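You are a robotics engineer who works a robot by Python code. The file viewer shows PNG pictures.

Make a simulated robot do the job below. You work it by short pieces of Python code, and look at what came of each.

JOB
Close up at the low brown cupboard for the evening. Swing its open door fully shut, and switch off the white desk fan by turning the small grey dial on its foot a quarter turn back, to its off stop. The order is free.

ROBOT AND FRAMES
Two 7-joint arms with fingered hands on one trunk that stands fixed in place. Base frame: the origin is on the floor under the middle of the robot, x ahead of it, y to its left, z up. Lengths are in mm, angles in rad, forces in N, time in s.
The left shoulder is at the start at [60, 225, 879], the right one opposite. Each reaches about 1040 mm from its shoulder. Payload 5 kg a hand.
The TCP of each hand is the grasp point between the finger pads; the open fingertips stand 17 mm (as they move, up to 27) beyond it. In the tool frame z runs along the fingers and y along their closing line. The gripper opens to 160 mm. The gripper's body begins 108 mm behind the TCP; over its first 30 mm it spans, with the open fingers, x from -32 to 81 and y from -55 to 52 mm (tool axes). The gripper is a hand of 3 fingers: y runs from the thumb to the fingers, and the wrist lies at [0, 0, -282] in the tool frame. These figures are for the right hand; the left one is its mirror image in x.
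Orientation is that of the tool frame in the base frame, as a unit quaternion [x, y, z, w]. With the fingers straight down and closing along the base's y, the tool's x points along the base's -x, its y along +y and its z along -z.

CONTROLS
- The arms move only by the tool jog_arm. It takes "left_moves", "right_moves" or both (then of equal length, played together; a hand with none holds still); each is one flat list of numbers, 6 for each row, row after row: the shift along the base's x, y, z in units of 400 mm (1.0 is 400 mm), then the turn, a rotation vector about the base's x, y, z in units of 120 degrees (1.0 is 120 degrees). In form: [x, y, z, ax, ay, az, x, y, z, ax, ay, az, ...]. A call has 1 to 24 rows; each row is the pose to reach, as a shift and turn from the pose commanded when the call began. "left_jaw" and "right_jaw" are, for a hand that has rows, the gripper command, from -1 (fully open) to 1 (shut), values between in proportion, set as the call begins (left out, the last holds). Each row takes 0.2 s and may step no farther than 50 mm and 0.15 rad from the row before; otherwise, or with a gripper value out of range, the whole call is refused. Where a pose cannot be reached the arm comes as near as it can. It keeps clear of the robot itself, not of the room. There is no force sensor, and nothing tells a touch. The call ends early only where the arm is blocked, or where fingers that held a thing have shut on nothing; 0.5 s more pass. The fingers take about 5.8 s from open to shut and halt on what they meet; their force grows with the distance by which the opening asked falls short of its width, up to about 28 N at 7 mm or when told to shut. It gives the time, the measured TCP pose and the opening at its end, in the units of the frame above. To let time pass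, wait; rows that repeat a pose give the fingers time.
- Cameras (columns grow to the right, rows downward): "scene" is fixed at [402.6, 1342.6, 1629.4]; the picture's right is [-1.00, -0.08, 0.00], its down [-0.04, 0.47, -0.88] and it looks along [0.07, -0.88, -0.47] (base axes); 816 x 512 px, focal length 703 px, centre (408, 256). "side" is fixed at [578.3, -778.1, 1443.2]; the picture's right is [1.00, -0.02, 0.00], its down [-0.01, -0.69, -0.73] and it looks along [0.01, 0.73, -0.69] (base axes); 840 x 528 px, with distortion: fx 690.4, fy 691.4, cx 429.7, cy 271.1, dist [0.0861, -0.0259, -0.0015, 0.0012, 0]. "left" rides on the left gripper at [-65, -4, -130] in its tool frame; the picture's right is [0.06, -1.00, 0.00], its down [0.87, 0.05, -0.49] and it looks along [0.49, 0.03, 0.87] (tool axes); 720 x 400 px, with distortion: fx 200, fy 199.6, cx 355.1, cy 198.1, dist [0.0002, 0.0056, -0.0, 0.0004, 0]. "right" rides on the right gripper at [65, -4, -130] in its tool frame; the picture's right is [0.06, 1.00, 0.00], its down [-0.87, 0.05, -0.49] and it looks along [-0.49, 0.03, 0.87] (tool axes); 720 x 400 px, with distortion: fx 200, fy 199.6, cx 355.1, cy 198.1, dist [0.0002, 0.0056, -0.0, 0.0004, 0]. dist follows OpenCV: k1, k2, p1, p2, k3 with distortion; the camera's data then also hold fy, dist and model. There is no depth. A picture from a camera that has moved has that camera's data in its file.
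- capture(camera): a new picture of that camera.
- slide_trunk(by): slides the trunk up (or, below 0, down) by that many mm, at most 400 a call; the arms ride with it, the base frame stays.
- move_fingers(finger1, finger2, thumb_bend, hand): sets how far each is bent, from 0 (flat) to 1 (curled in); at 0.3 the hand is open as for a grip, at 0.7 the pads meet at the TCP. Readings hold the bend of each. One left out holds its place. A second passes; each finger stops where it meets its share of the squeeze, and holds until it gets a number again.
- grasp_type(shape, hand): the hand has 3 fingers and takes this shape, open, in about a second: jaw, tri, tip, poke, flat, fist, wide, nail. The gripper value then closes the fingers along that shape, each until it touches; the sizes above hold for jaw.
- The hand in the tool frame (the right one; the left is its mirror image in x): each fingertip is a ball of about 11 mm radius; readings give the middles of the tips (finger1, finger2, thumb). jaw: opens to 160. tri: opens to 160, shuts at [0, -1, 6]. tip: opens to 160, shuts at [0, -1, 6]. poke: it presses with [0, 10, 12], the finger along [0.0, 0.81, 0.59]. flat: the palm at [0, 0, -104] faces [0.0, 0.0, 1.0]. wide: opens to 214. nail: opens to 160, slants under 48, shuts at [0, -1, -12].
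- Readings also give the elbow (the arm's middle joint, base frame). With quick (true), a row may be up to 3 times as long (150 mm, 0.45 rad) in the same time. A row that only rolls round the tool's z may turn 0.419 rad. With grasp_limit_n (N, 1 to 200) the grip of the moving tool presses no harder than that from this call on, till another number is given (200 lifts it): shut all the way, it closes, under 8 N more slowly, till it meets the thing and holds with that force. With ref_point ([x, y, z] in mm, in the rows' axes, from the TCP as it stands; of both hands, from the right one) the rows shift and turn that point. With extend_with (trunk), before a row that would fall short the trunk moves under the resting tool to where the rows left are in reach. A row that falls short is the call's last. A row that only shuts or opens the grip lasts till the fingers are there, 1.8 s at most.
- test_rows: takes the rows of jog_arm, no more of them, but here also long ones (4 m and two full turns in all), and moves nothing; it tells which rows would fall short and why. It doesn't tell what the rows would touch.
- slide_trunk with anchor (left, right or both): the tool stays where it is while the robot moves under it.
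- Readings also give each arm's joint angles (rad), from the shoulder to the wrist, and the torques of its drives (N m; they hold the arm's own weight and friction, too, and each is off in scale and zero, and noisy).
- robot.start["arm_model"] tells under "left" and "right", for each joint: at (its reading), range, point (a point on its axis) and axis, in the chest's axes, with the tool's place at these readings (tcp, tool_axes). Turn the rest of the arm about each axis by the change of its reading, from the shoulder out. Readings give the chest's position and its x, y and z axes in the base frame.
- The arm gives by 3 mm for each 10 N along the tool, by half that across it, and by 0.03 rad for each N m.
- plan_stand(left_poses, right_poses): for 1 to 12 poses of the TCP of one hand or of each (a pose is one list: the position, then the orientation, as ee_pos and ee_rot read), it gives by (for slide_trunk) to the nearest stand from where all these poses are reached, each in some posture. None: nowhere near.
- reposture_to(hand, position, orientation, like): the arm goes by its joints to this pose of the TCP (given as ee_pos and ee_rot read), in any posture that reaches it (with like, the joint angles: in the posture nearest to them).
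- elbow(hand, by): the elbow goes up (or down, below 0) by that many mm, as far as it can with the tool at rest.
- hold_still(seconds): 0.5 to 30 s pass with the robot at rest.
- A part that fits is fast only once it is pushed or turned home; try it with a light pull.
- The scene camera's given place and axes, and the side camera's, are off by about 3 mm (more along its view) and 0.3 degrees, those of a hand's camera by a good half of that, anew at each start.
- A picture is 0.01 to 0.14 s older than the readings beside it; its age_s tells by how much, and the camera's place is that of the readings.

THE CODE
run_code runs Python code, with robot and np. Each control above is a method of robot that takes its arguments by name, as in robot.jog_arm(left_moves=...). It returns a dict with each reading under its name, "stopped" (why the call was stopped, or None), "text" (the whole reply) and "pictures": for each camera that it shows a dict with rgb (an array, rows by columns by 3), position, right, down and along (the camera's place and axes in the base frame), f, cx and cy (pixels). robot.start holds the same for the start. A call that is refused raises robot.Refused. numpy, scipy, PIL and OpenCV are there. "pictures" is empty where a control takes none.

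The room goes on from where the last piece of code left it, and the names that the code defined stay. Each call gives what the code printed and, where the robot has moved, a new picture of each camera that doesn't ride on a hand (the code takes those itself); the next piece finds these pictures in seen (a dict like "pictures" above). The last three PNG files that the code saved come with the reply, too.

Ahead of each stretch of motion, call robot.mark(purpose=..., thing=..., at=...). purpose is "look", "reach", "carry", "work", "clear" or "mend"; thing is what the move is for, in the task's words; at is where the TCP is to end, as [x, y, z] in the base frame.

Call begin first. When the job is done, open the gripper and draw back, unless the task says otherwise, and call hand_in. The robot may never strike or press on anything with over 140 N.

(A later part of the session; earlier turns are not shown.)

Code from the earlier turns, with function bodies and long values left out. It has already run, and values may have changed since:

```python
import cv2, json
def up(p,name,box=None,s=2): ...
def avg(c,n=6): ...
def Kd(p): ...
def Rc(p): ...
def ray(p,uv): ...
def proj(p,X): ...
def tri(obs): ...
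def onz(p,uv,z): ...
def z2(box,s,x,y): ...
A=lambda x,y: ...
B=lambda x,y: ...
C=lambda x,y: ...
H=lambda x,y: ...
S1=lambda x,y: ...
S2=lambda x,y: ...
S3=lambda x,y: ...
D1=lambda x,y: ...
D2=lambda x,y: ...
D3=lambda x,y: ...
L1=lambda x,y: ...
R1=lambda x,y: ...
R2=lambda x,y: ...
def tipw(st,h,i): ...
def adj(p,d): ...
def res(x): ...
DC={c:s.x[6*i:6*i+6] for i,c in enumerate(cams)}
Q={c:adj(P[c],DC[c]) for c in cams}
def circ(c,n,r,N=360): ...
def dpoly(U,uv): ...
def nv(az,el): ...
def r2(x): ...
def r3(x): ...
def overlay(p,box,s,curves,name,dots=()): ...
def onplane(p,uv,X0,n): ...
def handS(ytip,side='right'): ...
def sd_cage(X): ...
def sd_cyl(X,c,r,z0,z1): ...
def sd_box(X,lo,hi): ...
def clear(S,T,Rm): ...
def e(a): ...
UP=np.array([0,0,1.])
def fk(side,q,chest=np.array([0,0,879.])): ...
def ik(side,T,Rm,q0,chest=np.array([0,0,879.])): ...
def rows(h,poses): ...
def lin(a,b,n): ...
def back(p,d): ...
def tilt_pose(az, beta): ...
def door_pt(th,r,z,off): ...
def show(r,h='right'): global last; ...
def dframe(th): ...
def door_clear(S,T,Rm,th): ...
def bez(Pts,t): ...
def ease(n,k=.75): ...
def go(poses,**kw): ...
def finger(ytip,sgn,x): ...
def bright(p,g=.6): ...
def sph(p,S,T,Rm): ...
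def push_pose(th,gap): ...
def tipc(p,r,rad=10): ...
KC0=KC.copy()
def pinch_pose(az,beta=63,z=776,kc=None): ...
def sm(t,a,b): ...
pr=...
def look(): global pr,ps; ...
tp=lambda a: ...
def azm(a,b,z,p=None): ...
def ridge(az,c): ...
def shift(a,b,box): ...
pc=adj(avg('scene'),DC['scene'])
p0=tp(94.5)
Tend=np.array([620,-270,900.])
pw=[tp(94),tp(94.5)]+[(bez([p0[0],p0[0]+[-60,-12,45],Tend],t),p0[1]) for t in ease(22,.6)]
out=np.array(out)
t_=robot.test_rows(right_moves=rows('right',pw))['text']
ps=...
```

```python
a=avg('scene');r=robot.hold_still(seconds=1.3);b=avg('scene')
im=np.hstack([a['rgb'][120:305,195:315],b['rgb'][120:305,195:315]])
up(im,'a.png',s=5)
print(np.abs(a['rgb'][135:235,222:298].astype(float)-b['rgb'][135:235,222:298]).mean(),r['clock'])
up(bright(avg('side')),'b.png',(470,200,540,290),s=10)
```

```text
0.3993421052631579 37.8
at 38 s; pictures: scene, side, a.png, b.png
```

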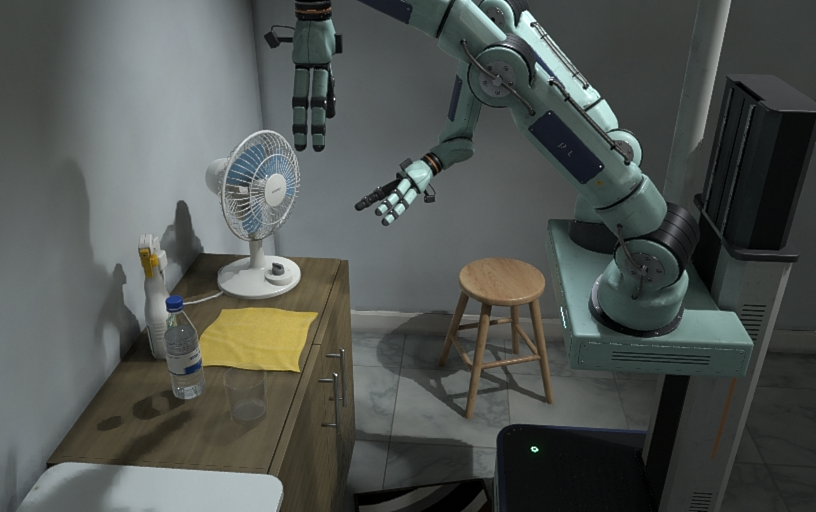

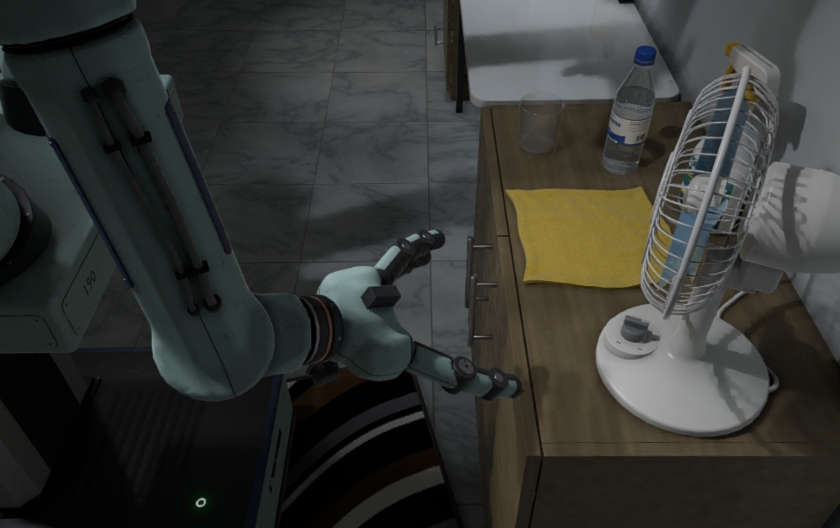

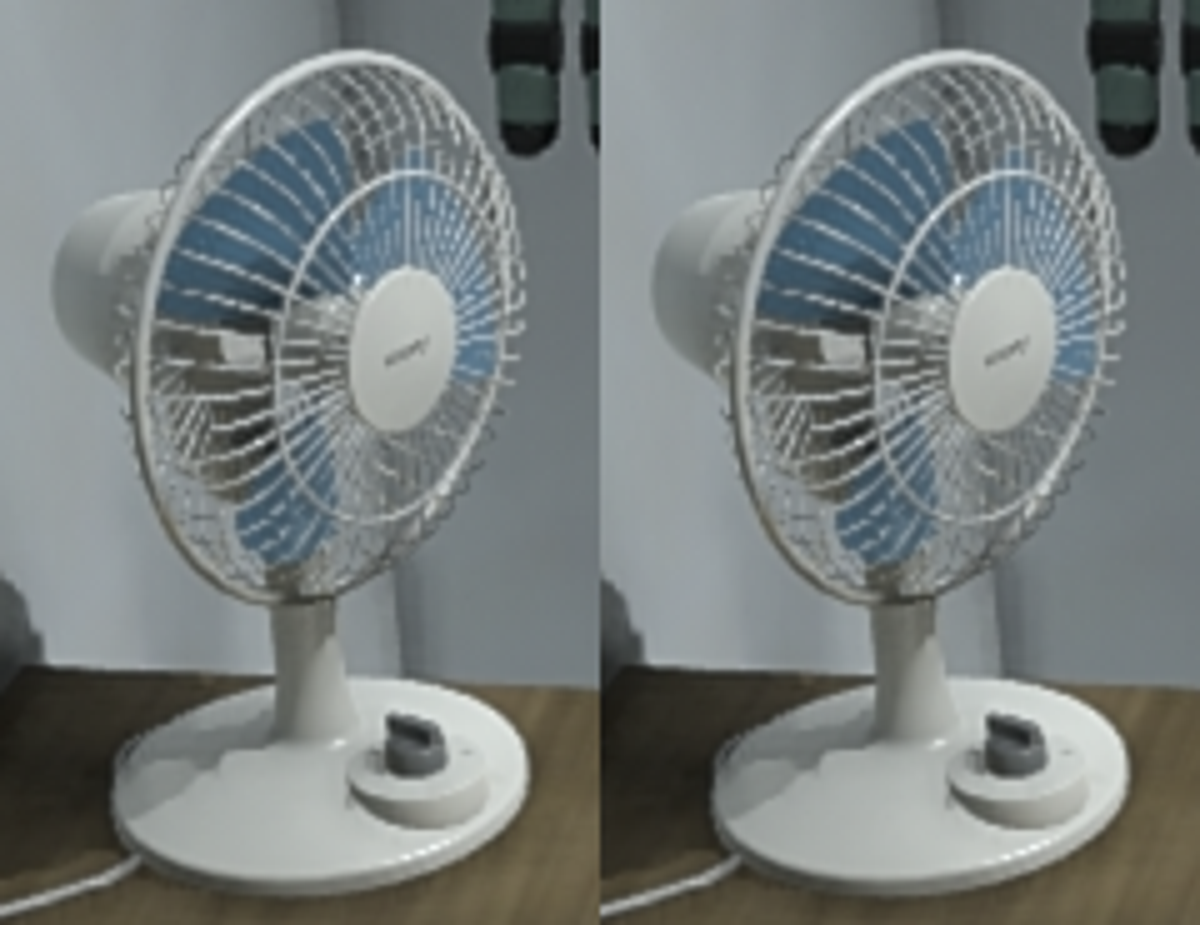

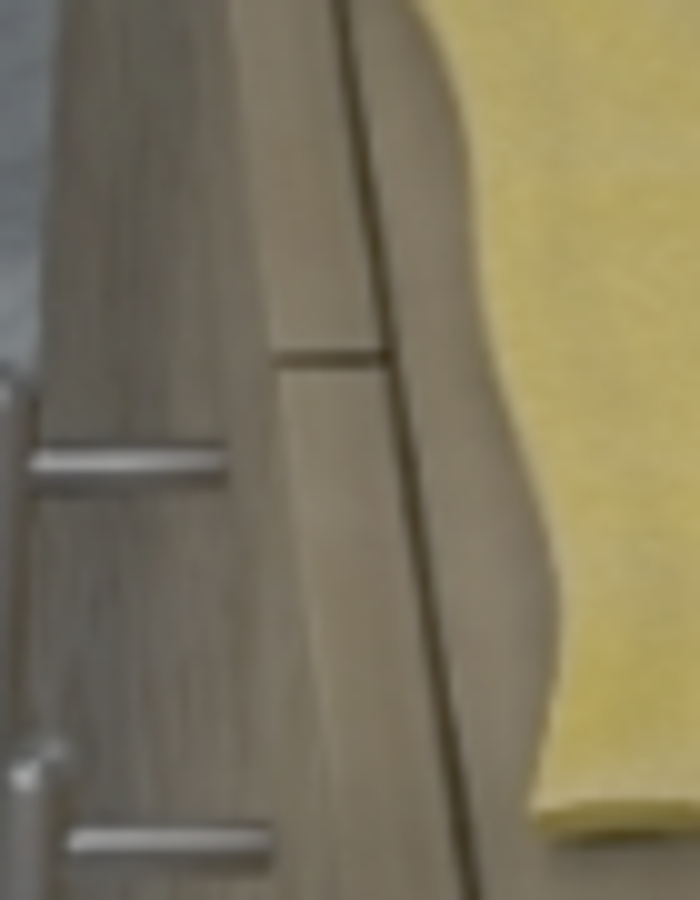

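Request:
hand_in()

```text
Handed in.
```

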